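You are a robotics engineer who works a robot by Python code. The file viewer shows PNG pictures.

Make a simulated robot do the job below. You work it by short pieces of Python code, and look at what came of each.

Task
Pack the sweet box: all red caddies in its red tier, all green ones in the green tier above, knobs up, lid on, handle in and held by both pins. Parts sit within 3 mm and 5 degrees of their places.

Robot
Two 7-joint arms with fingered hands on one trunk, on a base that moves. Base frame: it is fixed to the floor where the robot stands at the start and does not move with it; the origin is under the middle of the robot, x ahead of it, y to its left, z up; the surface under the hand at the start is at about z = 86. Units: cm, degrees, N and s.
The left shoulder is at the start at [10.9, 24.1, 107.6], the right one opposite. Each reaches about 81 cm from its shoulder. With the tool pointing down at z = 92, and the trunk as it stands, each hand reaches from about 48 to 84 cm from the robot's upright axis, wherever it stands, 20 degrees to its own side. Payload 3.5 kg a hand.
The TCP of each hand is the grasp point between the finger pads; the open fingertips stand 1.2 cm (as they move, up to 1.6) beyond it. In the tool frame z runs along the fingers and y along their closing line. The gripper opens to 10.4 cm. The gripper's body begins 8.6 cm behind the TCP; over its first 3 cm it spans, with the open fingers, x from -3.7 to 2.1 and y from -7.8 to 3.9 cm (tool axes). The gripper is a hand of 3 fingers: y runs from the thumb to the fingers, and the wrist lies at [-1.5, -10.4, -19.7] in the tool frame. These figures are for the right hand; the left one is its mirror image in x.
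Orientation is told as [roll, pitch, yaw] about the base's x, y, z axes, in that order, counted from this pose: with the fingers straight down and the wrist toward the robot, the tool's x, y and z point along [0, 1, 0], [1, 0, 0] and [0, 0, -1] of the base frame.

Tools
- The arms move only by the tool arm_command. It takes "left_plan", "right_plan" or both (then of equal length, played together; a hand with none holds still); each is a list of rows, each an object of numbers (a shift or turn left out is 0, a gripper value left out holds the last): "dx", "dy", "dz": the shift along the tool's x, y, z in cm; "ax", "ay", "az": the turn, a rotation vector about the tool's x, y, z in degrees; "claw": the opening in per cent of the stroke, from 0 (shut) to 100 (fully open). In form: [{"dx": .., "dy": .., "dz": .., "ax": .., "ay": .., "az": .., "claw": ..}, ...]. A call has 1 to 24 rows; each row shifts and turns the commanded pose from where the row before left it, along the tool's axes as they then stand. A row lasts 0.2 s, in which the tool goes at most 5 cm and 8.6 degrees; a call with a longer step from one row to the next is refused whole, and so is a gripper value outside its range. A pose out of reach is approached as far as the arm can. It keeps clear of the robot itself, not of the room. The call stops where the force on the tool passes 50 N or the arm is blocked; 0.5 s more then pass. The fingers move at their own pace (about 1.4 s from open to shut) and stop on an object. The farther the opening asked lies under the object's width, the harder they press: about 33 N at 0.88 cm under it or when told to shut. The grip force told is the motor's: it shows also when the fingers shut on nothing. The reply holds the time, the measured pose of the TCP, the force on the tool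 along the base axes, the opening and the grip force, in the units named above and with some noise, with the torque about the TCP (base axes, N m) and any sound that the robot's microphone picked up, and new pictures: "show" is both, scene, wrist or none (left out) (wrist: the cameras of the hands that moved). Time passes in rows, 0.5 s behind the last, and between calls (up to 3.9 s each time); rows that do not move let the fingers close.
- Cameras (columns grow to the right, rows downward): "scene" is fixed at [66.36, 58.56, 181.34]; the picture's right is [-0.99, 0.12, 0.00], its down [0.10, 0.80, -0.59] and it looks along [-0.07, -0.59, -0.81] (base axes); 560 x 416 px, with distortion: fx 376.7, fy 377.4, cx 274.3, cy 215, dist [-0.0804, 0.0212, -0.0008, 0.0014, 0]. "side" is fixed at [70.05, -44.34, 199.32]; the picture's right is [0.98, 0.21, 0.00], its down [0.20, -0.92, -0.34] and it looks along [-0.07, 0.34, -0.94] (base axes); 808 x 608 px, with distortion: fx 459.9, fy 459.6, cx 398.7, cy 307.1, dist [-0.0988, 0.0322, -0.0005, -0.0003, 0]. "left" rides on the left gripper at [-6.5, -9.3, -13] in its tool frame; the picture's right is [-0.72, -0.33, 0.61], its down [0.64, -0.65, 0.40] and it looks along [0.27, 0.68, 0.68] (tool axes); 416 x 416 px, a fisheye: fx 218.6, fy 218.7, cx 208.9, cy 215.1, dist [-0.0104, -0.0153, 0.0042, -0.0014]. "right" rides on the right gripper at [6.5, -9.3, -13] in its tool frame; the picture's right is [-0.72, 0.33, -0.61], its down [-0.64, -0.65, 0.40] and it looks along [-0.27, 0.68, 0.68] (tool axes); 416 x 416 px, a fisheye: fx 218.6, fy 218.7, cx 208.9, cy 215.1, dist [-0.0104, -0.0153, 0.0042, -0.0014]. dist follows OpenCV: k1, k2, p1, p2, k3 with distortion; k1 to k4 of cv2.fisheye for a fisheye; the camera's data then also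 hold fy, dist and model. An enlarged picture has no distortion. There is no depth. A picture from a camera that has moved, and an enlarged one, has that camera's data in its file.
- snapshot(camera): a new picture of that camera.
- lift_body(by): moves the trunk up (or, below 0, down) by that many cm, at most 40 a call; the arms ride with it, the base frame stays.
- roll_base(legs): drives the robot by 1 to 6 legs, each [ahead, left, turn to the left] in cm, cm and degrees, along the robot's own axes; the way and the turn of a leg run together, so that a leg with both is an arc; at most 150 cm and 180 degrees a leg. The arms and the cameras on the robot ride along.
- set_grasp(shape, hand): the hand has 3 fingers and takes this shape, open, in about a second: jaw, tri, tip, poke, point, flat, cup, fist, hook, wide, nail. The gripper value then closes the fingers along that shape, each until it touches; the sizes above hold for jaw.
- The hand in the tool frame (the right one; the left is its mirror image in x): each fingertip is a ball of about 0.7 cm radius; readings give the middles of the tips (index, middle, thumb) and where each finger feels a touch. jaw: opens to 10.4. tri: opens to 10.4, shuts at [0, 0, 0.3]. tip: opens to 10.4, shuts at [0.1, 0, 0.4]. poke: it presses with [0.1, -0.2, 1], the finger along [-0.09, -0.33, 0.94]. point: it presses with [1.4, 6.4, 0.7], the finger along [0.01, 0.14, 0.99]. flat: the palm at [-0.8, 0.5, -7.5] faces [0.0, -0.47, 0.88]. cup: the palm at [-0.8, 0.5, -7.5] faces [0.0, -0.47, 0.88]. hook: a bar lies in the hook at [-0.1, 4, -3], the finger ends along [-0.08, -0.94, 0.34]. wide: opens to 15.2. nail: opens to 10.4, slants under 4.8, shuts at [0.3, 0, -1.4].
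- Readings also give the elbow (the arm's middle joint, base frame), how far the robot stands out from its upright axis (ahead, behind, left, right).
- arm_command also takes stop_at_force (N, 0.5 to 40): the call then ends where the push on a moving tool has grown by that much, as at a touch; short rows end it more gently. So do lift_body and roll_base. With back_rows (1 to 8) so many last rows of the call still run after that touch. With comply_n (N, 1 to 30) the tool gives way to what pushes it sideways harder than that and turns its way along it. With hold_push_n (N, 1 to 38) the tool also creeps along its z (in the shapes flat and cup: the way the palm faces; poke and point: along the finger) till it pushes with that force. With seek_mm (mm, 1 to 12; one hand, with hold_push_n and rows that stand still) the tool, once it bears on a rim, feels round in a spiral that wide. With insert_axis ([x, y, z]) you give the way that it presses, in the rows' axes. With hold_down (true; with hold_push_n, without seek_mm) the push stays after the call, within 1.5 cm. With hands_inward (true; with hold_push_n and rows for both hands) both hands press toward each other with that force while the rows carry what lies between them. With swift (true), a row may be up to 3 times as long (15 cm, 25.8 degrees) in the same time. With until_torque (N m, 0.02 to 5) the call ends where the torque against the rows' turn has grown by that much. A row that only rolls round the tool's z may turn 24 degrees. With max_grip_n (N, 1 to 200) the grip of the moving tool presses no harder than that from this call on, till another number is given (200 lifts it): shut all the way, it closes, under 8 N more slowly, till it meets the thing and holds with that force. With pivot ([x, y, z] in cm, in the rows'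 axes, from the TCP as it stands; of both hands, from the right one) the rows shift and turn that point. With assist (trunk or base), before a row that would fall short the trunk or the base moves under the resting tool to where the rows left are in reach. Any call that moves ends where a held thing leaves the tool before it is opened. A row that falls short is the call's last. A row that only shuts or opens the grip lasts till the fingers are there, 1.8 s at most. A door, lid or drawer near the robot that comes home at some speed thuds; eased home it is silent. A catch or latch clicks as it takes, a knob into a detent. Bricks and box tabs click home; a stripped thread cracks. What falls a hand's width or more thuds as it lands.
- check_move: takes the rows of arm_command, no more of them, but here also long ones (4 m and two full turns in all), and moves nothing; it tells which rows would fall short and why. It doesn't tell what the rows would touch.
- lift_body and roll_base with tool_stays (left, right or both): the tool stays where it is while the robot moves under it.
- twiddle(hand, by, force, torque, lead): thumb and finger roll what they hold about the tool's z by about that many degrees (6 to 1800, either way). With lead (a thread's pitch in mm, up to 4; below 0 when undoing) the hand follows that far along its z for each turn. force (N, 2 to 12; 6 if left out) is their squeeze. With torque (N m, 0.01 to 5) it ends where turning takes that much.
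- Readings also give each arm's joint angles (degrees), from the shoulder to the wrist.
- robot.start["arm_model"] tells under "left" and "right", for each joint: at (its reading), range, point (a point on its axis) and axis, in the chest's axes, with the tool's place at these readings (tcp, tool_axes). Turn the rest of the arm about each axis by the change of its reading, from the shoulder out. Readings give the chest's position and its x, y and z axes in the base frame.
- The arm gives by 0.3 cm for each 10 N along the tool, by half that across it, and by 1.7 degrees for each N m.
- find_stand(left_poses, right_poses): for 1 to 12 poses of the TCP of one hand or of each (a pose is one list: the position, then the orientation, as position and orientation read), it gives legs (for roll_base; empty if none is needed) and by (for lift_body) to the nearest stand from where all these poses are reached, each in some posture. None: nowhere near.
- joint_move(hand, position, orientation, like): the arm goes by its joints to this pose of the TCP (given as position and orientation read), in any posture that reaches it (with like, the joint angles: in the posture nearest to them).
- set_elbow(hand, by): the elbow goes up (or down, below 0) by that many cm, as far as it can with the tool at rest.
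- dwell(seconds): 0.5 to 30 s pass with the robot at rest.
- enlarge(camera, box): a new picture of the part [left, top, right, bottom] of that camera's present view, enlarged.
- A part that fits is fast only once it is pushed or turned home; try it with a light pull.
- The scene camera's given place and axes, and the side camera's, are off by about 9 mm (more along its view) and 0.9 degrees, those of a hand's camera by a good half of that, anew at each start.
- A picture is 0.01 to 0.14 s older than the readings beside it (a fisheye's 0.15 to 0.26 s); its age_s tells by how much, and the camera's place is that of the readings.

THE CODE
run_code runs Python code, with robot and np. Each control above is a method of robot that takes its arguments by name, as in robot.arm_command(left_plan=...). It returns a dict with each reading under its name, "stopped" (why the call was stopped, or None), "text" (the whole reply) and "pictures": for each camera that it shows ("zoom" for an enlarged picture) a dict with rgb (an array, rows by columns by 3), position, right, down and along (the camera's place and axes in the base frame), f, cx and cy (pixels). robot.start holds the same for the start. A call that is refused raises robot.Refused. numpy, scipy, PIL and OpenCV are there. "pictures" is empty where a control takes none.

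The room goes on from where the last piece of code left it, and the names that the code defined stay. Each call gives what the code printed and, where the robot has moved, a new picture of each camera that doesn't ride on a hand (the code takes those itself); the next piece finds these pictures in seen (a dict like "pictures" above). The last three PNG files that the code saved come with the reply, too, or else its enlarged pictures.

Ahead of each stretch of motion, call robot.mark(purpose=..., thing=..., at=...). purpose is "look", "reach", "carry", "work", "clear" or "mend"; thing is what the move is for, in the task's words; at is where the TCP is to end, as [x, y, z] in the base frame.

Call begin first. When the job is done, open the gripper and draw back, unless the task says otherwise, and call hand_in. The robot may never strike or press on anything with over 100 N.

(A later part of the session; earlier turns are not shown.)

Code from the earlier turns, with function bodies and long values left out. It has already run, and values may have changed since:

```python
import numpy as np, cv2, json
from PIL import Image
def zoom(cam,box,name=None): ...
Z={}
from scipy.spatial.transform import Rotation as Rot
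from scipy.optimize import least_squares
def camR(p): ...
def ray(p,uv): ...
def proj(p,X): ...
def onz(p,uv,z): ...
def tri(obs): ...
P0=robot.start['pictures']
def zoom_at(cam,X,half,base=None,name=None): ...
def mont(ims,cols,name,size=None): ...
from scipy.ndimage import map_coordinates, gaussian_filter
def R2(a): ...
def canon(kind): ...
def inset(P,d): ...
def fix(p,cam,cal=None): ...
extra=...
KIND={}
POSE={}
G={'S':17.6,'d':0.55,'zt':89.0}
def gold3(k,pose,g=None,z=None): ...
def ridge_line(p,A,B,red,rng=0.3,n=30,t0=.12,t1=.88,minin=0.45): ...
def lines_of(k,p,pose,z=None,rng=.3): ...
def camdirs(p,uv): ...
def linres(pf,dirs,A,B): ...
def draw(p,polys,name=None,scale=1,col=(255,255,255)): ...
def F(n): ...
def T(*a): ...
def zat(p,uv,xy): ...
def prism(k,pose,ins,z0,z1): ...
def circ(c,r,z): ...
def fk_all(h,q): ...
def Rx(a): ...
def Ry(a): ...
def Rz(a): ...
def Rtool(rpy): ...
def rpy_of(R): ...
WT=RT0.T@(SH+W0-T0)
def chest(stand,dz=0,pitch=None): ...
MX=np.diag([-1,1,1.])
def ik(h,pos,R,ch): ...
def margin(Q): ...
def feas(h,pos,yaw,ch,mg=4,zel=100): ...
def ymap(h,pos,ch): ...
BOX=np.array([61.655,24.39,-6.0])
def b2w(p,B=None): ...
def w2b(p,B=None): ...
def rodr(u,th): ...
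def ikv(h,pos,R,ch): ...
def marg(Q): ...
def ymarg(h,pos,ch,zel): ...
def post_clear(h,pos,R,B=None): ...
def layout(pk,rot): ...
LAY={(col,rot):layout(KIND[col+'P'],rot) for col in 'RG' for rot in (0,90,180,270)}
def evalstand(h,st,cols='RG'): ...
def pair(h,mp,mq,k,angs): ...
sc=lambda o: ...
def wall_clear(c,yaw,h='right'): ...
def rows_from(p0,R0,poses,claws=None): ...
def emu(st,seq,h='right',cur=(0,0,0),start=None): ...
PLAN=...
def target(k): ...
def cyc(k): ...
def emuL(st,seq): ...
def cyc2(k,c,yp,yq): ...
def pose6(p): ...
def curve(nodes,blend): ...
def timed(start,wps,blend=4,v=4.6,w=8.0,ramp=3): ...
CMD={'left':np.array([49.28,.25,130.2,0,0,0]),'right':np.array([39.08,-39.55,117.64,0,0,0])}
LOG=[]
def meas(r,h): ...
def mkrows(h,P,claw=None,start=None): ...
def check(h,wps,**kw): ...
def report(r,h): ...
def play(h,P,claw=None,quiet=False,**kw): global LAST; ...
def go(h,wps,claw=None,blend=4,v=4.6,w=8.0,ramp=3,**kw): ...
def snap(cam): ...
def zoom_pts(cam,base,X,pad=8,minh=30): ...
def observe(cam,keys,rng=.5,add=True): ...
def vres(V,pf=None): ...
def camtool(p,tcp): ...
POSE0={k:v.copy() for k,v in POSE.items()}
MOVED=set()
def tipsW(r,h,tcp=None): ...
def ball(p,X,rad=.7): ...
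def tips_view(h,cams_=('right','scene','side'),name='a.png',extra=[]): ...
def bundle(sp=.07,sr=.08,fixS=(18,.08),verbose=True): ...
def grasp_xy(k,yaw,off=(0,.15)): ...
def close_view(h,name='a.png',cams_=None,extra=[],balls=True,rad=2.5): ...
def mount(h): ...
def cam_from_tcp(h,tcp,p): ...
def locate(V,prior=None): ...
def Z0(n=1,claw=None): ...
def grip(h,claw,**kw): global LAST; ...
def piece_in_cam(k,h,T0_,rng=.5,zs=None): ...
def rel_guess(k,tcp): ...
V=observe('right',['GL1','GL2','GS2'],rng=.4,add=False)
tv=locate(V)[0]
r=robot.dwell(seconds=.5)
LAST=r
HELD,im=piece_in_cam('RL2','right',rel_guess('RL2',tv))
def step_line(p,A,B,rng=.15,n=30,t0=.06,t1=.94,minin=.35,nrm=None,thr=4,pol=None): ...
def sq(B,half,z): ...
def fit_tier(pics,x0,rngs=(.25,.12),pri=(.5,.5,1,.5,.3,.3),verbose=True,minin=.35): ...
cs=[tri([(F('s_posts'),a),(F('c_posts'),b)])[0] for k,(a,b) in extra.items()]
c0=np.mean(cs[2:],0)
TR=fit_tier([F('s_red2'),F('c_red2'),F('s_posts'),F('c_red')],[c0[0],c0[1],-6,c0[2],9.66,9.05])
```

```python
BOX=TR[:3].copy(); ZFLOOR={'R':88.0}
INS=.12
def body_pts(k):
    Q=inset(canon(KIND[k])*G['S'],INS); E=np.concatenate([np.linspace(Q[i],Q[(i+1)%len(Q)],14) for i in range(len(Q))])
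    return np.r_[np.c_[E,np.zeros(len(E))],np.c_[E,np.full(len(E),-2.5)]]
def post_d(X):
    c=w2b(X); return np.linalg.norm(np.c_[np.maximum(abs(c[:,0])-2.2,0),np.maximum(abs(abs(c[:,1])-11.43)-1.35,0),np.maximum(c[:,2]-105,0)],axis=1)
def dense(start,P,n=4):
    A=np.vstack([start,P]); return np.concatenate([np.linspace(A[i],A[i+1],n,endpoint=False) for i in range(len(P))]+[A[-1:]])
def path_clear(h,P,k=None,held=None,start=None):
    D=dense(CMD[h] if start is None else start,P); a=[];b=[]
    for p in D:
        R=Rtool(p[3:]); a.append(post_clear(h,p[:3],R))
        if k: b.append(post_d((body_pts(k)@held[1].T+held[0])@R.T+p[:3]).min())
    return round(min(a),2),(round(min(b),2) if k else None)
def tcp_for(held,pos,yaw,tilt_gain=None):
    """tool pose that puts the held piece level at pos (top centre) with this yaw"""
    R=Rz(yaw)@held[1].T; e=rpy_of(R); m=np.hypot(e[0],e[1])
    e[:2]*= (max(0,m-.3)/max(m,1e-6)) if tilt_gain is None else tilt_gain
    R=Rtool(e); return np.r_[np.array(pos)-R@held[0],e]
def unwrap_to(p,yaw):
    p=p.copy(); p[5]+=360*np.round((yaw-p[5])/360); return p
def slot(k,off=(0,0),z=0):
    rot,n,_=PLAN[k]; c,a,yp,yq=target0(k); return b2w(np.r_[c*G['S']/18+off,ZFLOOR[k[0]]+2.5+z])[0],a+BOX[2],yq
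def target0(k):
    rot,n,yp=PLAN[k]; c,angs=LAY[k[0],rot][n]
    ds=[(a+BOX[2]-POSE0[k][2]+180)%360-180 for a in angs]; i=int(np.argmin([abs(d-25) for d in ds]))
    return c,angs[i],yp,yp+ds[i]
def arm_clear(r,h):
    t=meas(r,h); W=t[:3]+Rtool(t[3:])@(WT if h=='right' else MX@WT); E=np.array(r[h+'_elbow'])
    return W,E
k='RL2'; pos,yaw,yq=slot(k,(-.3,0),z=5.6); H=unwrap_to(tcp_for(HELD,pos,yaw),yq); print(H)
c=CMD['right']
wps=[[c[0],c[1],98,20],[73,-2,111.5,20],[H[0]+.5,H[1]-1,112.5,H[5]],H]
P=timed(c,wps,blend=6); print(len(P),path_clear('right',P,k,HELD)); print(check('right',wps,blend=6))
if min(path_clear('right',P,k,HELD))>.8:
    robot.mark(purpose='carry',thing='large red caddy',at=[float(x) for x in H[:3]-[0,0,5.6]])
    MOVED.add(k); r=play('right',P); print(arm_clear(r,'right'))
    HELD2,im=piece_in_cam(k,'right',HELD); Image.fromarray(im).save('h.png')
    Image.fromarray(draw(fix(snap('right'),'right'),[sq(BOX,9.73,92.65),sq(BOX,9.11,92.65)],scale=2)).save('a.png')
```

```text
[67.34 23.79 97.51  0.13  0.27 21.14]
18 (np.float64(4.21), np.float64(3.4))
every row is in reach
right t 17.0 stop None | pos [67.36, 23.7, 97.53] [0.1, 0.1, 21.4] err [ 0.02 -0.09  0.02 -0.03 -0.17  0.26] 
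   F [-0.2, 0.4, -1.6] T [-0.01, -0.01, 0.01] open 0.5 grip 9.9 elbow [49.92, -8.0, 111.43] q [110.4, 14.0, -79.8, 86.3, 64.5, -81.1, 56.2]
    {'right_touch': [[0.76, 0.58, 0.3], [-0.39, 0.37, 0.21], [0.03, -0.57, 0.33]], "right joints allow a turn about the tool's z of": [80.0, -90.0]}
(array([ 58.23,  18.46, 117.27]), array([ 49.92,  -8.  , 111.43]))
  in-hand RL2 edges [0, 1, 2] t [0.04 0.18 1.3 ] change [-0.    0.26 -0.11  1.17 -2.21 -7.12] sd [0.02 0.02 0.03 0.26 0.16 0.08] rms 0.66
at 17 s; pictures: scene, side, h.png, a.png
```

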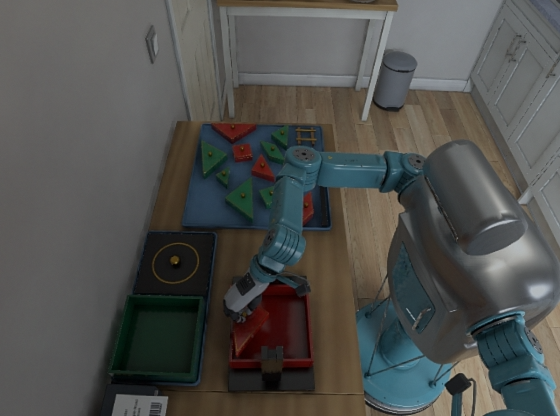

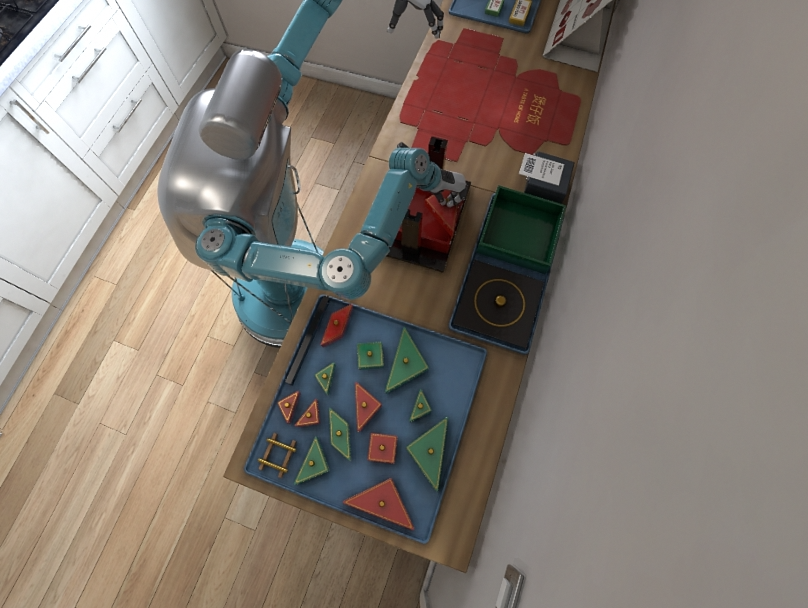

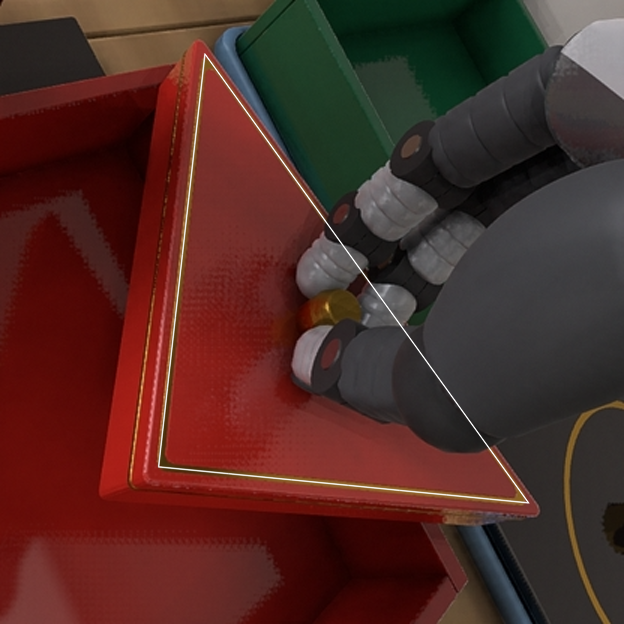

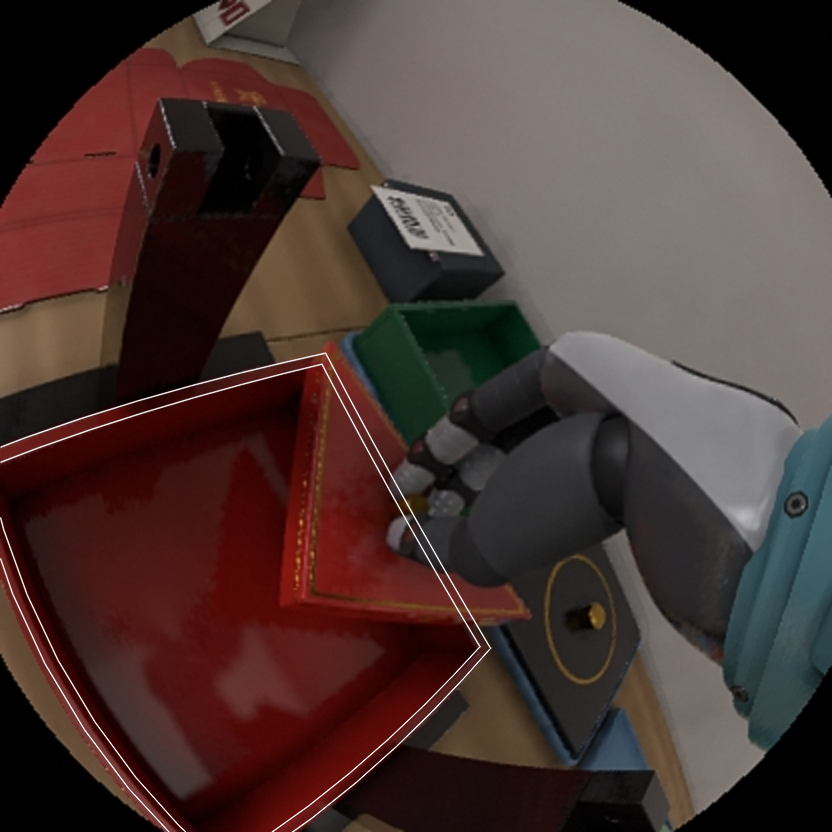

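```python
PLACED={}  # piece -> (x,y,yaw) world, z of top
def hand_mask(h):
    b=snap(h); return b
def occluder(pf,polys3):
    out=[]
    for X in polys3:
        X=np.array(X); ok=(X-pf['position'])@pf['along']>1
        if ok.sum()>3: out.append(cv2.convexHull(proj(pf,X[ok]).astype(np.float32)))
    return out
def masked(p,hulls,grow=5):
    m=np.zeros(p['rgb'].shape[:2],np.uint8)
    for hl in hulls: cv2.fillConvexPoly(m,np.clip(hl,-1e4,1e4).round().astype(np.int32),1)
    m=cv2.dilate(m,np.ones((grow,grow),np.uint8))
    q=dict(p); im=p['rgb'].astype(float); im[m>0]=np.nan; q['rgb']=im; return q
def sph(c,r): return np.array(c)+r*np.array([[1,0,0],[-1,0,0],[0,1,0],[0,-1,0],[0,0,1],[0,0,-1]]+[[a*.58,b*.58,c_*.58] for a in(-1,1) for b in(-1,1) for c_ in(-1,1)])
HANDV=[np.r_[sph((0,-1.3,.3),.95),sph((.2,-3.6,-5),1.7)],np.r_[sph((.2,-3.6,-5),1.7),sph((-.3,-4,-9.5),1.9)],np.r_[sph((.8,1,.3),.9),sph((-1,.7,.3),.9),sph((.8,3.2,-3.5),1.1),sph((-1.6,3.4,-3.5),1.1)],
       np.r_[sph((.8,3.2,-3.5),1.1),sph((-1.6,3.4,-3.5),1.1),sph((.5,2,-9),1.5),sph((-2,2,-9),1.5)],np.r_[sph((-.8,1.5,-10),2.5),sph((-1.2,-4,-12),2.8)]]
_ridge=ridge_line; _step=step_line
def scene_obs(h,tcp,rims,k=None,held=None,rg=.3,zs=None):
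    b=snap(h); Rt=Rtool(tcp[3:]); ob=[]; zs={} if zs is None else zs
    occ=[(X if h=='right' else X@MX)@Rt.T+tcp[:3] for X in HANDV]
    if k: occ.append((body_pts(k)@held[1].T+held[0])@Rt.T+tcp[:3])
    def getz(key,X):
        if key not in zs: zs[key]=zoom_pts(h,b,X,pad=10)
        if zs[key] is None: return None
        pf=cam_from_tcp(h,tcp,zs[key]); return masked(pf,occluder(pf,occ))
    for (B,z,ho,hi) in rims:
        for i in range(4):
            for seg in ((.03,.5),(.5,.97)):
                ends=[]
                for half in (ho,hi):
                    Q=sq(B,half,z); A,C=Q[i],Q[(i+1)%4]; ends.append((A+(C-A)*seg[0],A+(C-A)*seg[1]))
                pm=getz((z,i,seg),np.concatenate(ends))
                if pm is None: continue
                for A,C in ends:
                    l=step_line(pm,A,C,min(rg,.25),n=24,t0=0,t1=1,minin=.45,thr=6)
                    if l is not None: ob.append((('rim',i),A,C,camdirs(pm,l),.03))
    for kk,(ps,z) in PLACED.items():
        if abs(z-tcp[2])>9 or z<max(zz for _,zz in PLACED.values())-1: continue
        Q=gold3(kk,ps,z=z); pm=getz(kk,Q)
        if pm is None: continue
        for i in range(len(Q)):
            l=ridge_line(pm,Q[i],Q[(i+1)%len(Q)],kk[0]=='R',rg,minin=.35)
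            if l is not None: ob.append(((kk,i),Q[i],Q[(i+1)%len(Q)],camdirs(pm,l),.015))
    return ob,b,zs
def step_line(p,A,B,rng=.15,n=30,t0=.06,t1=.94,minin=.35,nrm=None,thr=4,pol=None):
    im=gaussian_filter(p['rgb'].astype(float),(0.7,0.7,0)); H,W=im.shape[:2]; e=B-A; pts=[]
    if nrm is None: nrm=np.array([-e[1],e[0],0.]); nrm/=np.linalg.norm(nrm)
    ss=np.arange(-rng-.06,rng+.0601,.005)
    for t in np.linspace(t0,t1,n):
        X=A+t*e+ss[:,None]*nrm
        if np.any((X-p['position'])@p['along']<1): continue
        uv=proj(p,X)
        if uv.min()<1 or uv[:,0].max()>W-2 or uv[:,1].max()>H-2: continue
        v=np.stack([map_coordinates(im[...,c],[uv[:,1],uv[:,0]],order=1) for c in range(3)],1)
        if np.isnan(v).any(): continue
        v=gaussian_filter(v,(3,0)); dv=v[20:]-v[:-20]; g=np.linalg.norm(dv,axis=1) if pol is None else dv@np.array(pol,float)
        i=np.argmax(g)
        if g[i]<thr or i==0 or i==len(g)-1: continue
        pts.append((t,ss[i+10]))
    return fit_pts(p,A,e,nrm,pts,n*minin)
def fit_pts(p,A,e,nrm,pts,need):
    if len(pts)<max(need,5): return None
    pts=np.array(pts); best=None
    for i in range(len(pts)):
        for j in range(i+3,len(pts),2):
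            m=(pts[j,1]-pts[i,1])/(pts[j,0]-pts[i,0]); inl=np.abs(pts[:,1]-pts[i,1]-m*(pts[:,0]-pts[i,0]))<.022
            if best is None or inl.sum()>best.sum(): best=inl
    if best is None or best.sum()<need: return None
    c=np.polyfit(pts[best,0],pts[best,1],1); ts=np.percentile(pts[best,0],[10,90])
    return proj(p,[A+t*e+np.polyval(c,t)*nrm for t in ts])
def ridge_line(p,A,B,red,rng=0.3,n=30,t0=.12,t1=.88,minin=0.45):
    im=p['rgb'].astype(float); ch=(im[...,1]-0.8*im[...,2]) if red else (im[...,0]-0.8*im[...,2])
    e=B-A; nrm=np.array([-e[1],e[0],0]); nrm/=np.linalg.norm(nrm); ss=np.arange(-rng-.25,rng+.25,.01); pts=[]; H,W=ch.shape
    for t in np.linspace(t0,t1,n):
        X=A+t*e+ss[:,None]*nrm
        if np.any((X-p['position'])@p['along']<1): continue
        uv=proj(p,X)
        if uv.min()<1 or uv[:,0].max()>W-2 or uv[:,1].max()>H-2: continue
        v=gaussian_filter(map_coordinates(ch,[uv[:,1],uv[:,0]],order=1),3)
        sc=np.nan_to_num(np.minimum(v[22:-22]-v[:-44],v[22:-22]-v[44:]),nan=-1); i=np.argmax(sc)
        if sc[i]<9: continue
        j=i+22; w=np.clip(v[j-20:j+21]-(v[j]-sc[i]*.6),0,None)
        if np.isnan(w).any(): continue
        pts.append((t,(w*ss[j-20:j+21]).sum()/w.sum()))
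    return fit_pts(p,A,e,nrm,pts,n*minin)
RIMS=[(BOX,92.65,9.73,9.11)]
def locate_box(h,k=None,held=None,prior=None,verbose=True):
    prior=(meas(LAST,h)+CMD[h])/2 if prior is None else prior; x=prior.copy(); zs={}
    for rg in (.3,.13):
        ob,b,zs=scene_obs(h,x,RIMS,k,held,rg,zs)
        def res(y): pf=cam_from_tcp(h,y,b); return [linres(pf,d,A,C) for _,A,C,d,sg in ob]
        s=least_squares(lambda y:np.concatenate([r_/o[4] for r_,o in zip(res(y),ob)]+[(y-prior)/[.2,.2,.15,.2,.2,.3]]),x,loss='cauchy'); x=s.x
    sd=np.sqrt(np.diag(np.linalg.inv(s.jac.T@s.jac)))
    if verbose: print('  located',x,'minus cmd',x-CMD[h],'sd',sd,'\n   res',[(o[0][0],o[0][1],round(float(r_.mean()),2)) for o,r_ in zip(ob,res(x))])
    return x
def piece_world(held,tcp):
    R=Rtool(tcp[3:]); Rp=R@held[1]; return tcp[:3]+R@held[0],Rot.from_matrix(Rp).as_euler('xyz',degrees=True)
def piece_fixed(k,pos,eul,cams_=('side','scene'),rng=.35,free_tilt=False,verbose=True):
    L=inset(canon(KIND[k])*G['S'],G['d']); L=np.c_[L,np.zeros(len(L))]; x0=np.r_[pos,eul]; x=x0.copy()
    Wd=lambda x:L@Rot.from_euler('xyz',x[3:],degrees=True).as_matrix().T+x[:3]
    pics=[fix(zoom_pts(c,P0[c],Wd(x),pad=5),c) for c in cams_]
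    for rg in (rng,.15):
        Q=Wd(x); ob=[]
        for n,pf in enumerate(pics):
            for i in range(len(Q)):
                l=ridge_line(pf,Q[i],Q[(i+1)%len(Q)],k[0]=='R',rg,n=40,t0=.08,t1=.92,minin=.22)
                if l is not None: ob.append((n,i,camdirs(pf,l)))
        res=lambda y:[linres(pics[n],d,*Wd(y)[[i,(i+1)%len(L)]]) for n,i,d in ob]
        s=least_squares(lambda y:np.concatenate([r_/.015 for r_ in res(y)]+[(y-x0)/([.5,.5,.3]+([2,2] if free_tilt else [.05,.05])+[3])]),x,loss='soft_l1'); x=s.x
    if verbose: print('  fixed cams',k,'box',w2b(x[:3])[0],'eul',x[3:]-[0,0,BOX[2]],[(cams_[n][:2],i,round(float(r_.mean()),2)) for (n,i,d),r_ in zip(ob,res(x))])
    return x,len(ob)
HELD,im=piece_in_cam(k,'right',HELD2,rng=.3)
tv=locate_box('right',k,HELD); pos,eul=piece_world(HELD,tv); print('piece',w2b(pos),eul-[0,0,BOX[2]])
piece_fixed(k,pos,eul)
Image.fromarray(im).save('h.png')
```

```text
in-hand RL2 edges [0, 1, 2] t [0.05 0.17 1.29] change [ 0.   -0.   -0.01  0.   -0.01  0.01] sd [0.02 0.02 0.03 0.26 0.15 0.08] rms 0.01
  located [67.36 23.79 97.43  0.13  0.22 21.16] minus cmd [ 0.02  0.   -0.08 -0.   -0.05  0.02] sd [0.2  0.04 0.03 0.19 0.18 0.14] 
   res [('rim', 0, -0.01), ('rim', 0, 0.02), ('rim', 0, 0.02), ('rim', 2, 0.0), ('rim', 2, 0.0), ('rim', 2, 0.04), ('rim', 2, -0.02)]
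piece [[ 5.97  0.12 96.13]] [-0.17  2.43 97.15]
  fixed cams RL2 box [ 6.19  0.13 96.22] eul [-0.16  2.43 97.33] [('si', 0, -0.0), ('si', 2, -0.0), ('sc', 0, 0.0), ('sc', 1, -0.01), ('sc', 2, -0.0)]
at 17 s; pictures: h.png
```

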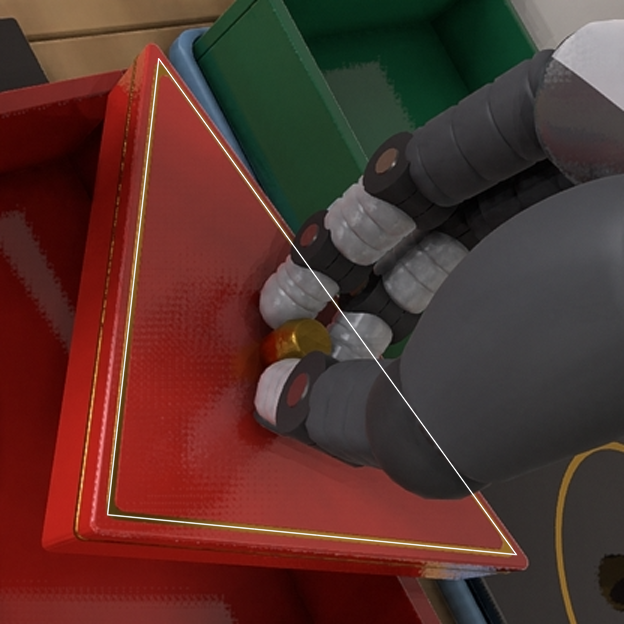

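```python
def zoom_pts(cam,base,X,pad=8,minh=30):
    pf=fix(base,cam); X=np.array(X); d=X-pf['position']; ang=np.degrees(np.arccos((d@pf['along'])/np.linalg.norm(d,axis=1)))
    if ang.mean()>66 or ang.max()>73: return None
    uv=proj(pf,X); H,W=base['rgb'].shape[:2]; lo=uv.min(0)-pad; hi=uv.max(0)+pad; c=(lo+hi)/2; hw=max((hi[0]-lo[0])/2,(hi[1]-lo[1])/2*W/H,minh); hh=hw*H/W
    box=[max(0,c[0]-hw),max(0,c[1]-hh),min(W,c[0]+hw),min(H,c[1]+hh)]
    try: return zoom(cam,[int(round(b)) for b in box])
    except robot.Refused as e: print('refused',e); return None
tv=locate_box('right',k,HELD); pos,eul=piece_world(HELD,tv); print('piece',w2b(pos),eul-[0,0,BOX[2]])
xf,n=piece_fixed(k,pos,eul)
def eff_held(h,x):
    """piece pose x (world, 6) expressed in the commanded tool frame"""
    R=Rtool(CMD[h][3:]); return R.T@(x[:3]-CMD[h][:3]),R.T@Rot.from_euler('xyz',x[3:],degrees=True).as_matrix()
EH=eff_held('right',xf)
def tool_at(k,EH,off,z,dyaw=0,g=1):
    pos,yaw,yq=slot(k,off,z); return unwrap_to(tcp_for(EH,pos,yaw+dyaw,g),CMD['right'][5])
A=tool_at(k,EH,(-.4,0),5.2); B=tool_at(k,EH,(-.4,0),1.0); print(A,B)
P=timed(CMD['right'],[A,B],blend=.5,v=1.5,w=3.5,ramp=2); print(len(P),path_clear('right',P,k,EH))
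r=play('right',P,stop_at_force=4); print(arm_clear(r,'right'))
HELD,im=piece_in_cam(k,'right',HELD,rng=.3)
tv=locate_box('right',k,HELD); pos,eul=piece_world(HELD,tv); print('piece',w2b(pos),eul-[0,0,BOX[2]])
xf,n=piece_fixed(k,pos,eul); Image.fromarray(im).save('h.png')
```

```text
located [67.61 23.76 97.41  0.12  0.11 21.32] minus cmd [ 0.27 -0.02 -0.09 -0.   -0.16  0.18] sd [0.03 0.04 0.03 0.19 0.19 0.1 ] 
   res [('rim', 0, -0.01), ('rim', 0, 0.01), ('rim', 0, 0.01), ('rim', 2, -0.01), ('rim', 2, 0.02), ('rim', 2, 0.0), ('rim', 2, -0.05), ('rim', 3, -0.01), ('rim', 3, -0.0), ('rim', 3, 0.01), ('rim', 3, 0.0)]
piece [[ 6.23  0.12 96.12]] [-0.27  2.4  97.31]
  fixed cams RL2 box [ 6.19  0.13 96.23] eul [-0.26  2.4  97.31] [('si', 0, -0.01), ('si', 2, -0.0), ('sc', 0, 0.0), ('sc', 1, -0.01), ('sc', 2, -0.0)]
[66.75 23.72 96.98  2.47 -0.29 13.83] [66.75 23.72 92.78  2.47 -0.29 13.83]
7 (np.float64(1.54), np.float64(5.11))
right t 19.8 stop None | pos [66.72, 23.56, 92.73] [2.2, -0.3, 13.7] err [-0.03 -0.16 -0.05 -0.27 -0.01 -0.13] 
   F [-0.6, 0.7, -1.2] T [0.02, 0.02, 0.03] open 0.33 grip 10.0 elbow [50.22, -8.07, 108.57] q [105.3, 14.8, -82.4, 91.1, 57.2, -81.5, 68.8]
    {'right_touch': [[0.62, 0.62, 0.44], [-0.4, 0.42, 0.4], [0.08, -0.57, 0.25]], "right joints allow a turn about the tool's z of": [90.0, -110.0]}
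(array([ 57.01,  18.86, 112.32]), array([ 50.22,  -8.07, 108.57]))
  in-hand RL2 edges [0, 1, 2] t [0.02 0.17 1.31] change [-0.02 -0.01  0.02  0.52 -0.29  2.25] sd [0.02 0.02 0.03 0.26 0.16 0.09] rms 0.16
  located [66.93 23.74 92.72  2.31 -0.32 13.74] minus cmd [ 0.19  0.02 -0.06 -0.16 -0.02 -0.09] sd [0.02 0.03 0.02 0.18 0.18 0.13] 
   res [('rim', 0, 0.01), ('rim', 0, 0.01), ('rim', 0, -0.05), ('rim', 1, 0.04), ('rim', 1, -0.02), ('rim', 2, 0.03), ('rim', 2, -0.02), ('rim', 2, 0.03), ('rim', 2, -0.03), ('rim', 3, -0.01), ('rim', 3, -0.0), ('rim', 3, 0.01), ('rim', 3, -0.0)]
piece [[ 5.56  0.04 91.41]] [ 0.55  0.68 87.51]
  fixed cams RL2 box [ 5.55  0.02 91.39] eul [ 0.55  0.68 87.94] [('si', 0, 0.01), ('si', 2, -0.01), ('sc', 0, -0.01), ('sc', 1, 0.0), ('sc', 2, 0.0)]
at 20 s; pictures: scene, side, h.png
```

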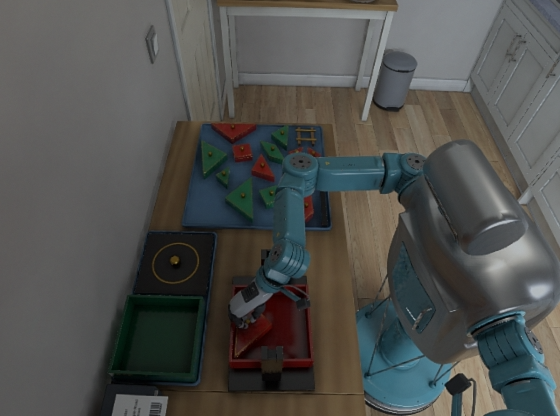

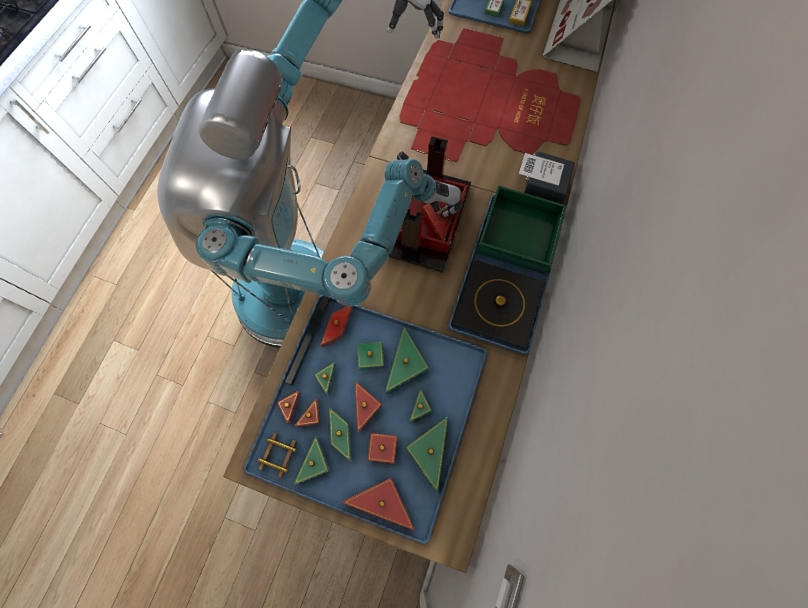

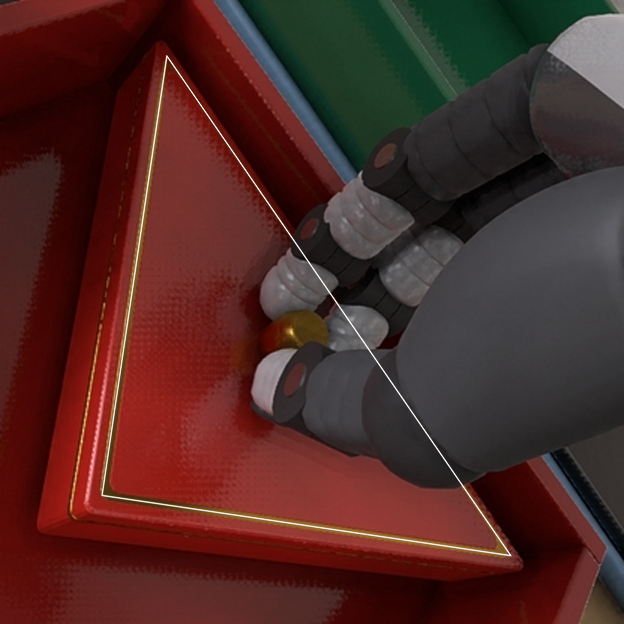

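```python
print(LAST['right_fingertips'])
xf[5]=(xf[5]+eul[2])/2; EH=eff_held('right',xf)
A=tool_at(k,EH,(.05,0),.55,g=.7); B=tool_at(k,EH,(.13,0),.15,g=.7); C=B-[0,0,.45,0,0,0]
P=np.array([(CMD['right']+A)/2,A,B,B-[0,0,.15,0,0,0],B-[0,0,.3,0,0,0],C])
print(path_clear('right',P,k,EH))
r=play('right',P,stop_at_force=2.5); print(r['right_fingertips'])
HELD,im=piece_in_cam(k,'right',HELD,rng=.3)
tv=locate_box('right',k,HELD); pos,eul=piece_world(HELD,tv); print('piece',w2b(pos),eul-[0,0,BOX[2]])
xf,n=piece_fixed(k,pos,eul); Image.fromarray(im).save('h.png')
```

```text
[[0.75, 1.02, 0.43], [-0.87, 0.52, 0.43], [0.06, -1.0, 0.26]]
(np.float64(0.93), np.float64(5.15))
right t 21.3 stop stopped in row 5 (right hand): the force on the tool changed by as much as was asked; the commanded pose now lies on the row's line, as far along as the tool got | pos [67.24, 23.6, 92.11] [2.0, -0.8, 15.9] err [-0.09 -0.02  0.52 -0.02 -0.06 -0.2 ] 
   F [-1.5, 0.2, -0.5] T [-0.01, -0.04, 0.01] open 0.25 grip 9.9 elbow [50.26, -8.21, 108.11] q [104.4, 15.2, -82.6, 90.5, 56.6, -79.3, 66.1]
    {'right_touch': [[0.61, 0.67, 0.4], [-0.5, 0.39, 0.37], [0.02, -0.6, 0.36]], "right joints allow a turn about the tool's z of": [90.0, -100.0], 'stopped in row 5 (right hand)': "the force on the tool changed by as much as was asked; the commanded pose now lies on the row's line, as far along as the tool got"}
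[[0.75, 1.02, 0.43], [-0.89, 0.47, 0.4], [0.0, -1.14, 0.32]]
  in-hand RL2 edges [1, 2] t [0.01 0.14 1.31] change [-0.02 -0.03  0.   -0.17 -0.01  0.59] sd [0.06 0.05 0.15 0.33 1.48 0.28] rms 0.05
  located [67.48 23.73 92.    1.97 -0.87 15.86] minus cmd [ 0.24  0.13 -0.11 -0.03 -0.07 -0.04] sd [0.02 0.03 0.02 0.18 0.16 0.14] 
   res [('rim', 0, 0.01), ('rim', 0, -0.02), ('rim', 0, -0.04), ('rim', 1, 0.02), ('rim', 1, -0.04), ('rim', 2, 0.03), ('rim', 2, -0.02), ('rim', 2, 0.04), ('rim', 2, -0.02), ('rim', 3, -0.01), ('rim', 3, -0.0)]
piece [[ 6.1   0.07 90.69]] [-0.23  0.72 89.03]
  fixed cams RL2 box [ 6.09  0.01 90.68] eul [-0.22  0.72 89.45] [('si', 0, 0.0), ('si', 2, -0.02), ('sc', 0, -0.01), ('sc', 1, -0.01), ('sc', 2, -0.01)]
at 21 s; pictures: scene, side, h.png
```

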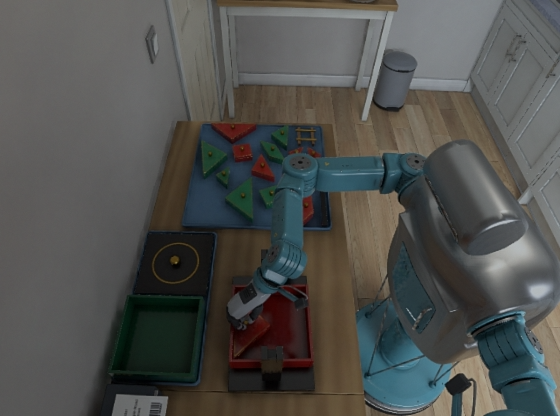

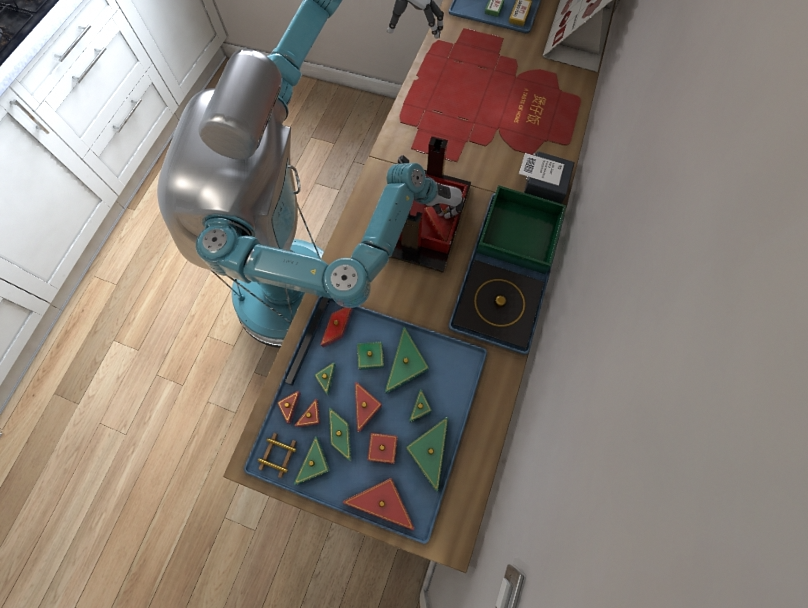

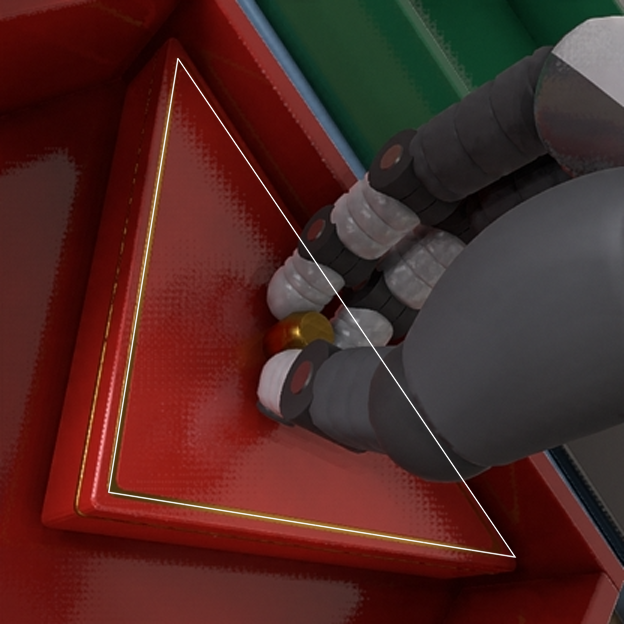

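```python
ZFLOOR['R']=88.07
BIAS=np.array([.2,.04,-.06]); ZG=90.45
for yq in range(-45,1,5): print(yq,round(post_clear('right',b2w([0,-6,91.9])[0],Rtool([0,0,yq])),2),round(wall_clear([0,-6],yq),2),end=' | ')
def grasp_pose(k,yaw):
    return np.r_[POSE[k][:2]-(Rtool([0,0,yaw])@[0,.1,0])[:2]-BIAS[:2],ZG,0,0,yaw]
def to_next(k,zt=108.5,release=19,dry=False,mid=None):
    c=CMD['right']; g=grasp_pose(k,PLAN[k][2]); m=(c+g)/2
    wps=[[c[0],c[1],zt+1.5,*c[3:]],[m[0]+3,c[1]-18,zt+2,0,0,c[5]*.6+g[5]*.4] if mid is None else mid,[g[0],g[1],99,0,0,g[5]],g]
    P=timed(c,wps,blend=[4,10,4],ramp=3); P=np.vstack([c,P])
    cl=[release if p[2]<c[2]+6 and i<8 else 26 for i,p in enumerate(P)]
    print('\nrows',len(P),'clear',path_clear('right',P))
    if dry: print(robot.check_move(right_plan=mkrows('right',P[-24:]))['text'].split('\n')[0]); return P
    return P,cl
PLAN['RL1']=(270,'Lb',-15)
P=to_next('RL1',dry=True); print(P.round(1))
```

```text
-45 -0.56 0.86 | -40 -0.41 1.05 | -35 -0.24 1.25 | -30 -0.03 1.46 | -25 0.14 1.67 | -20 0.24 1.89 | -15 0.36 2.11 | -10 0.3 2.33 | -5 -0.1 2.16 | 0 -0.5 1.96 | 
rows 26 clear (np.float64(1.08), None)
every row is in reach
[[ 67.2  23.6  92.1   2.   -0.8  15.9]
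 [ 67.2  23.6  93.4   2.   -0.8  15.9]
 [ 67.2  23.6  95.9   2.   -0.8  15.9]
 [ 67.2  23.6  99.8   2.   -0.8  15.9]
 [ 67.2  23.6 104.2   2.   -0.8  15.9]
 [ 67.3  23.  108.6   1.9  -0.8  15.5]
 [ 67.9  19.  110.1   1.5  -0.6  12.8]
 [ 68.5  14.6 110.2   1.   -0.4   9.7]
 [ 68.9  10.2 110.2   0.6  -0.2   6.9]
 [ 69.2   5.7 110.    0.3  -0.1   4.4]
 [ 69.3   1.3 109.5   0.1  -0.    2.4]
 [ 69.1  -3.1 108.7   0.   -0.    0.7]
 [ 68.9  -7.5 107.9   0.    0.   -0.7]
 [ 68.6 -11.9 107.    0.    0.   -2.1]
 [ 68.3 -16.3 106.1   0.    0.   -3.6]
 [ 68.  -20.6 105.2   0.    0.   -5. ]
 [ 67.8 -25.  104.3   0.    0.   -6.4]
 [ 67.5 -29.4 103.5   0.    0.   -7.8]
 [ 67.2 -33.8 102.6   0.    0.   -9.2]
 [ 67.  -38.1 101.7   0.    0.  -10.7]
 [ 66.7 -42.5 100.8   0.    0.  -12.1]
 [ 66.4 -46.9  99.9   0.    0.  -13.5]
 [ 66.2 -50.7  98.    0.    0.  -14.7]
 [ 66.1 -51.5  94.3   0.    0.  -15. ]
 [ 66.1 -51.5  91.7   0.    0.  -15. ]
 [ 66.1 -51.5  90.4   0.    0.  -15. ]]
at 21 s; pictures: scene, side
```

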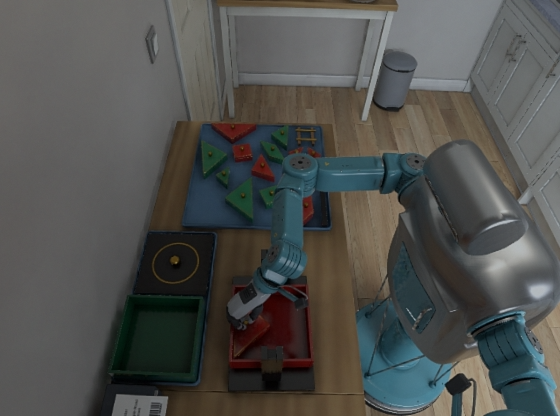

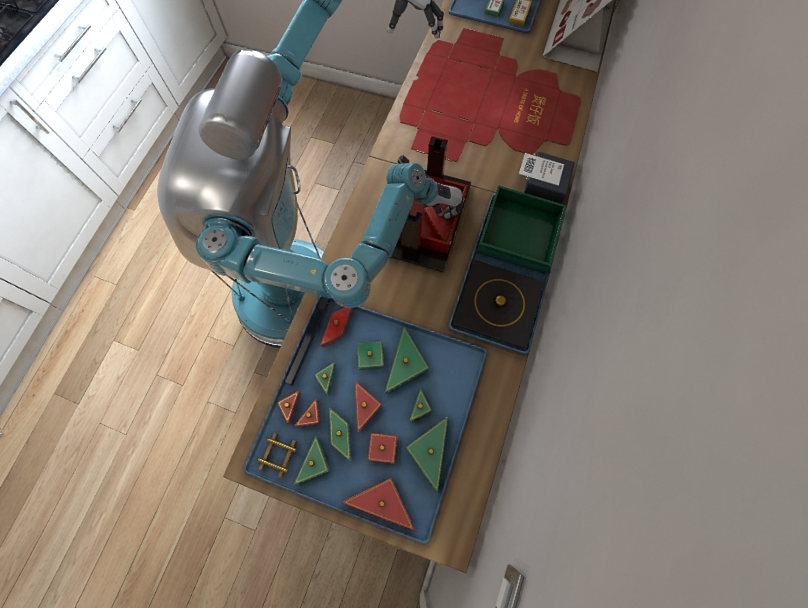

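```python
def release(h='right',claw=19,up=2.4,thing='caddy'):
    c=CMD[h].copy(); robot.mark(purpose='clear',thing=thing,at=[float(c[0]),float(c[1]),float(c[2]+up)])
    u=np.array([0,0,up,0,0,0]); return play(h,[c,c,c+u*.15,c+u*.55,c+u],claw=claw,quiet=True)
def grasp_pose(k,yaw,roll=0,pitch=0):
    R=Rtool([roll,pitch,yaw]); return np.r_[POSE[k][:2]-(R@[0,.1,.45])[:2]-BIAS[:2],ZG+.012*abs(roll),roll,pitch,yaw]
def to_next(k,name,zt=108.5,roll=0,pitch=0,mid=None,dry=False):
    c=CMD['right']; g=grasp_pose(k,PLAN[k][2],roll,pitch); m=(c+g)/2
    mid=[max(m[0]+2,60),c[1]-18,zt+1.5,0,0,c[5]*.6+g[5]*.4] if mid is None else mid
    wps=[[c[0],c[1],zt+1.5,*c[3:]],mid,[g[0],g[1],98.5,*g[3:]],g]
    P=timed(c,wps,blend=[4,10,3.5],ramp=2.5,v=4.85,w=8.3)
    if len(P)<24: P=np.vstack([P[:-1],P[-1]*.75+P[-2]*.25,P[-1]])
    cl=[19 if i<3 else 26 for i in range(len(P))]
    ck=robot.check_move(right_plan=mkrows('right',P[-24:]))['text'].split('\n')[0]; pc=path_clear('right',P)[0]
    print('rows',len(P),'clear',pc,ck)
    if dry or 'every row' not in ck or pc<-.1 or len(P)>24: print('NOT MOVED'); return None
    robot.mark(purpose='reach',thing=name,at=[float(x) for x in g[:3]])
    r=play('right',P,claw=cl)
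    return r
def record(k,verbose=True):
    pos,yaw,_=slot(k); ps,z=PLACED.get(k,(np.r_[pos[:2],yaw],pos[2]))
    x,n=piece_fixed(k,np.r_[ps[:2],z],[0,0,ps[2]],verbose=False); PLACED[k]=(np.r_[x[:2],x[5]],x[2])
    if verbose: print('  placed',k,'off',w2b(x[:3])[0,:2]-w2b(pos)[0,:2],'z',x[2].round(2),'dyaw',round((x[5]-yaw+180)%360-180,2),'edges',n)
def check_grasp(k):
    V=observe('right',[kk for kk in POSE if kk not in MOVED],rng=.4); V['cmd']=CMD['right'].copy(); tv,e=locate(V,(V['tcp']+CMD['right'])/2)
    print('  visual tcp - cmd',tv-CMD['right'],'rms',round(e,2),'n',len(V['obs']),'knob in tool',rel_guess(k,tv)[0]); return tv
release(thing='large red caddy')
r=to_next('RL1','second large red caddy',roll=-5)
if r:
    record('RL2'); tv=check_grasp('RL1'); print(r['right_fingertips']); close_view('right',name='h.png',balls=False)
```

```text
rows 24 clear 2.16 every row is in reach
right t 29.0 stop None | pos [66.3, -51.56, 90.51] [-5.1, 0.3, -14.7] err [ 0.17 -0.06  0.   -0.1   0.3   0.3 ] 
   F [-2.4, 1.0, 0.5] T [-0.02, 0.01, -0.02] open 2.66 grip 0.0 elbow [33.64, -32.45, 107.13] q [95.5, 72.5, -65.6, 39.3, 81.6, -61.4, -17.9]
    {'right_touch': [None, None, [-0.13, -1.74, 0.26]], "right joints allow a turn about the tool's z of": [80.0, -10.0]}
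  placed RL2 off [0.43 0.3 ] z 90.51 dyaw 0.58 edges 6
  visual tcp - cmd [ 0.34 -0.01 -0.2   0.49  0.2   0.43] rms 1.4 n 10 knob in tool [ 0.07 -0.05  1.22]
[[0.8, 2.14, 0.46], [-0.83, 1.99, 0.36], [0.03, -2.4, 0.39]]
at 29 s; pictures: scene, side, h.png
```

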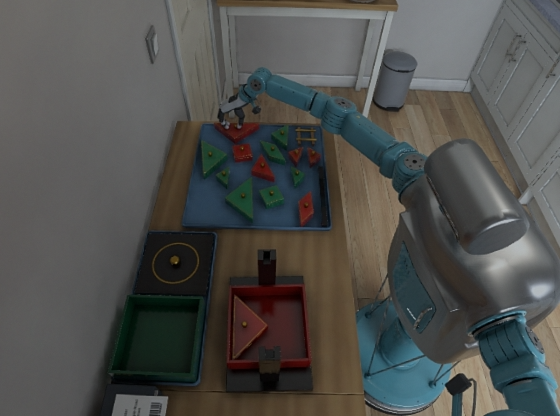

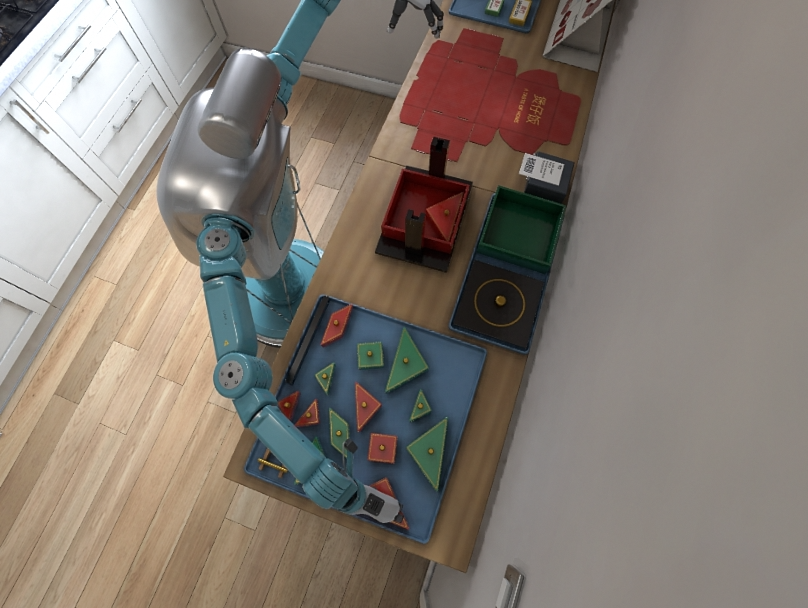

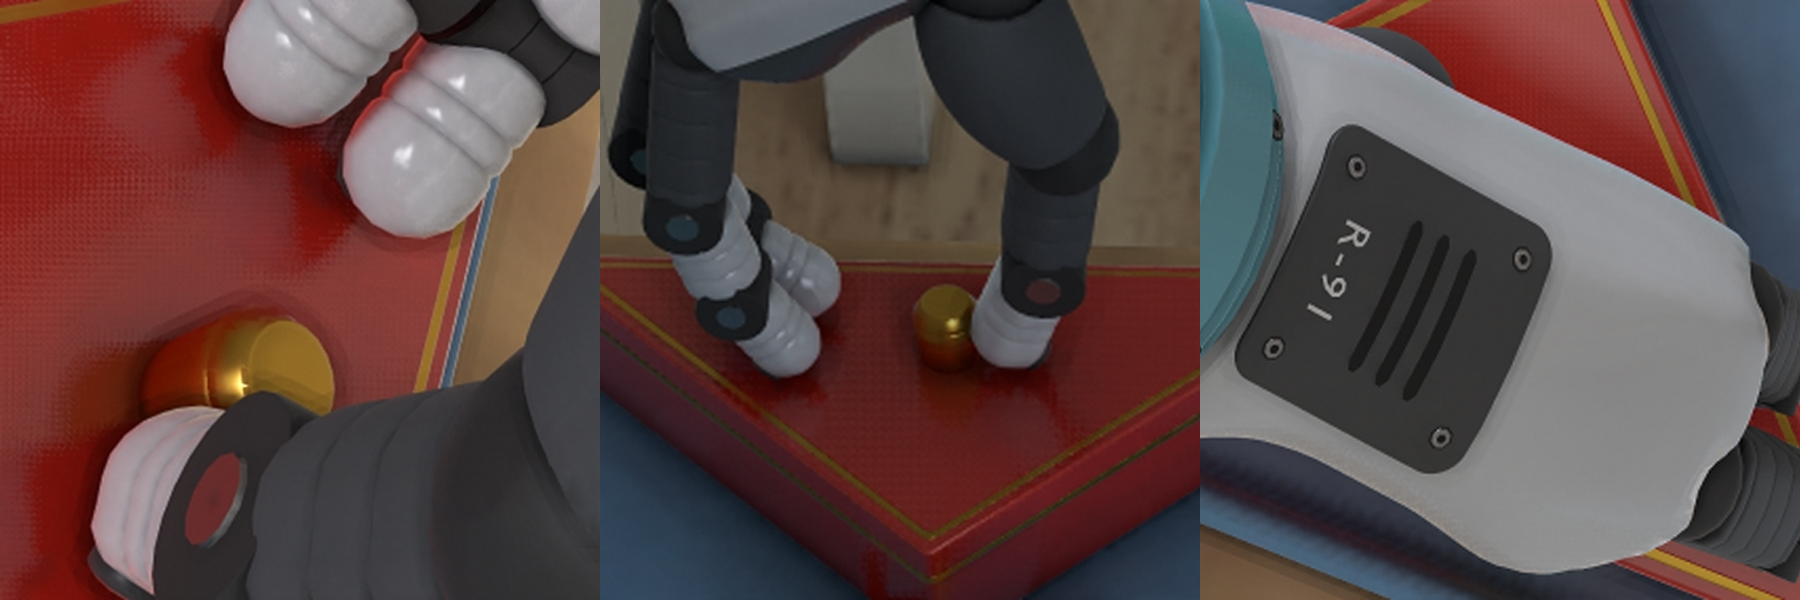

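```python
for h_,cm,ms,st in LOG[-3:]: print(cm,ms,st)
for kk in ['RL1','RQ','GL1','GL2','RP']:
    x,n=piece_fixed(kk,np.r_[POSE[kk][:2],G['zt']],[0,0,POSE[kk][2]],rng=1.0,verbose=False); print(kk,n,x[[0,1,5]]-POSE[kk],x[2])
def refit_box(rngs=(.25,.12),z=None,verbose=True,x0=None):
    B=BOX if x0 is None else np.array(x0); z=z or 92.65
    pics=[fix(zoom_pts(c,P0[c],sq(B,10,z),pad=3),c) for c in ('side','scene')]
    x=fit_tier(pics,[*B,z,9.745,9.103],rngs=rngs,pri=(1,1,2,.01,.005,.005),verbose=verbose,minin=.25); return x,pics
x,pics=refit_box(x0=BOX+[.6,0,0],rngs=(.28,.2,.1)); print(x[:3]-BOX)
z=fix(zoom_pts('side',P0['side'],gold3('RL1',POSE['RL1']),pad=10),'side'); z2=fix(zoom_pts('scene',P0['scene'],gold3('RL1',POSE['RL1']),pad=10),'scene')
mont([draw(p,[sq(x[:3],9.745,92.65),sq(x[:3],9.1,92.65)]) for p in pics]+[draw(q,[gold3('RL1',POSE['RL1'])]) for q in (z,z2)],2,'h.png')
```

```text
[67.33 23.62 91.59  2.02 -0.74 16.1 ] [67.24 23.6  92.11  2.   -0.8  15.9 ] stopped in row 5 (right hand): the force on the tool changed by as much as was asked; the commanded pose now lies on the row's line, as far along as the tool got
[67.24 23.6  94.51  2.   -0.8  15.9 ] [67.31 23.61 94.52  2.   -0.8  15.9 ] None
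[ 66.13 -51.5   90.51  -5.     0.   -15.  ] [ 66.3  -51.56  90.51  -5.1    0.3  -14.7 ] None
RL1 5 [-1.05 -0.11  0.12] 89.10109266416796
RQ 8 [-0.   -0.01  0.05] 89.06958784762465
GL1 6 [ 0.   -0.    0.02] 89.08383437880006
GL2 6 [0.   0.   0.01] 89.0949671328132
RP 8 [ 0.   -0.01 -0.  ] 89.08010587164388
tier [62.229, 24.404, -5.262, 92.649, 9.745, 9.105] [(0, 4, 0, 0.05), (0, 4, 1, 0.08), (0, 4, 2, 0.01), (0, 4, 3, -0.04), (0, 5, 0, -0.01), (0, 5, 1, -0.0), (0, 5, 2, -0.04), (0, 5, 3, 0.01), (1, 4, 0, 0.0), (1, 4, 1, -0.04), (1, 4, 2, -0.04), (1, 4, 3, -0.01), (1, 5, 0, 0.07), (1, 5, 1, 0.01), (1, 5, 2, 0.04), (1, 5, 3, 0.01)]
[ 0.68 -0.    0.83]
at 29 s; pictures: h.png
```

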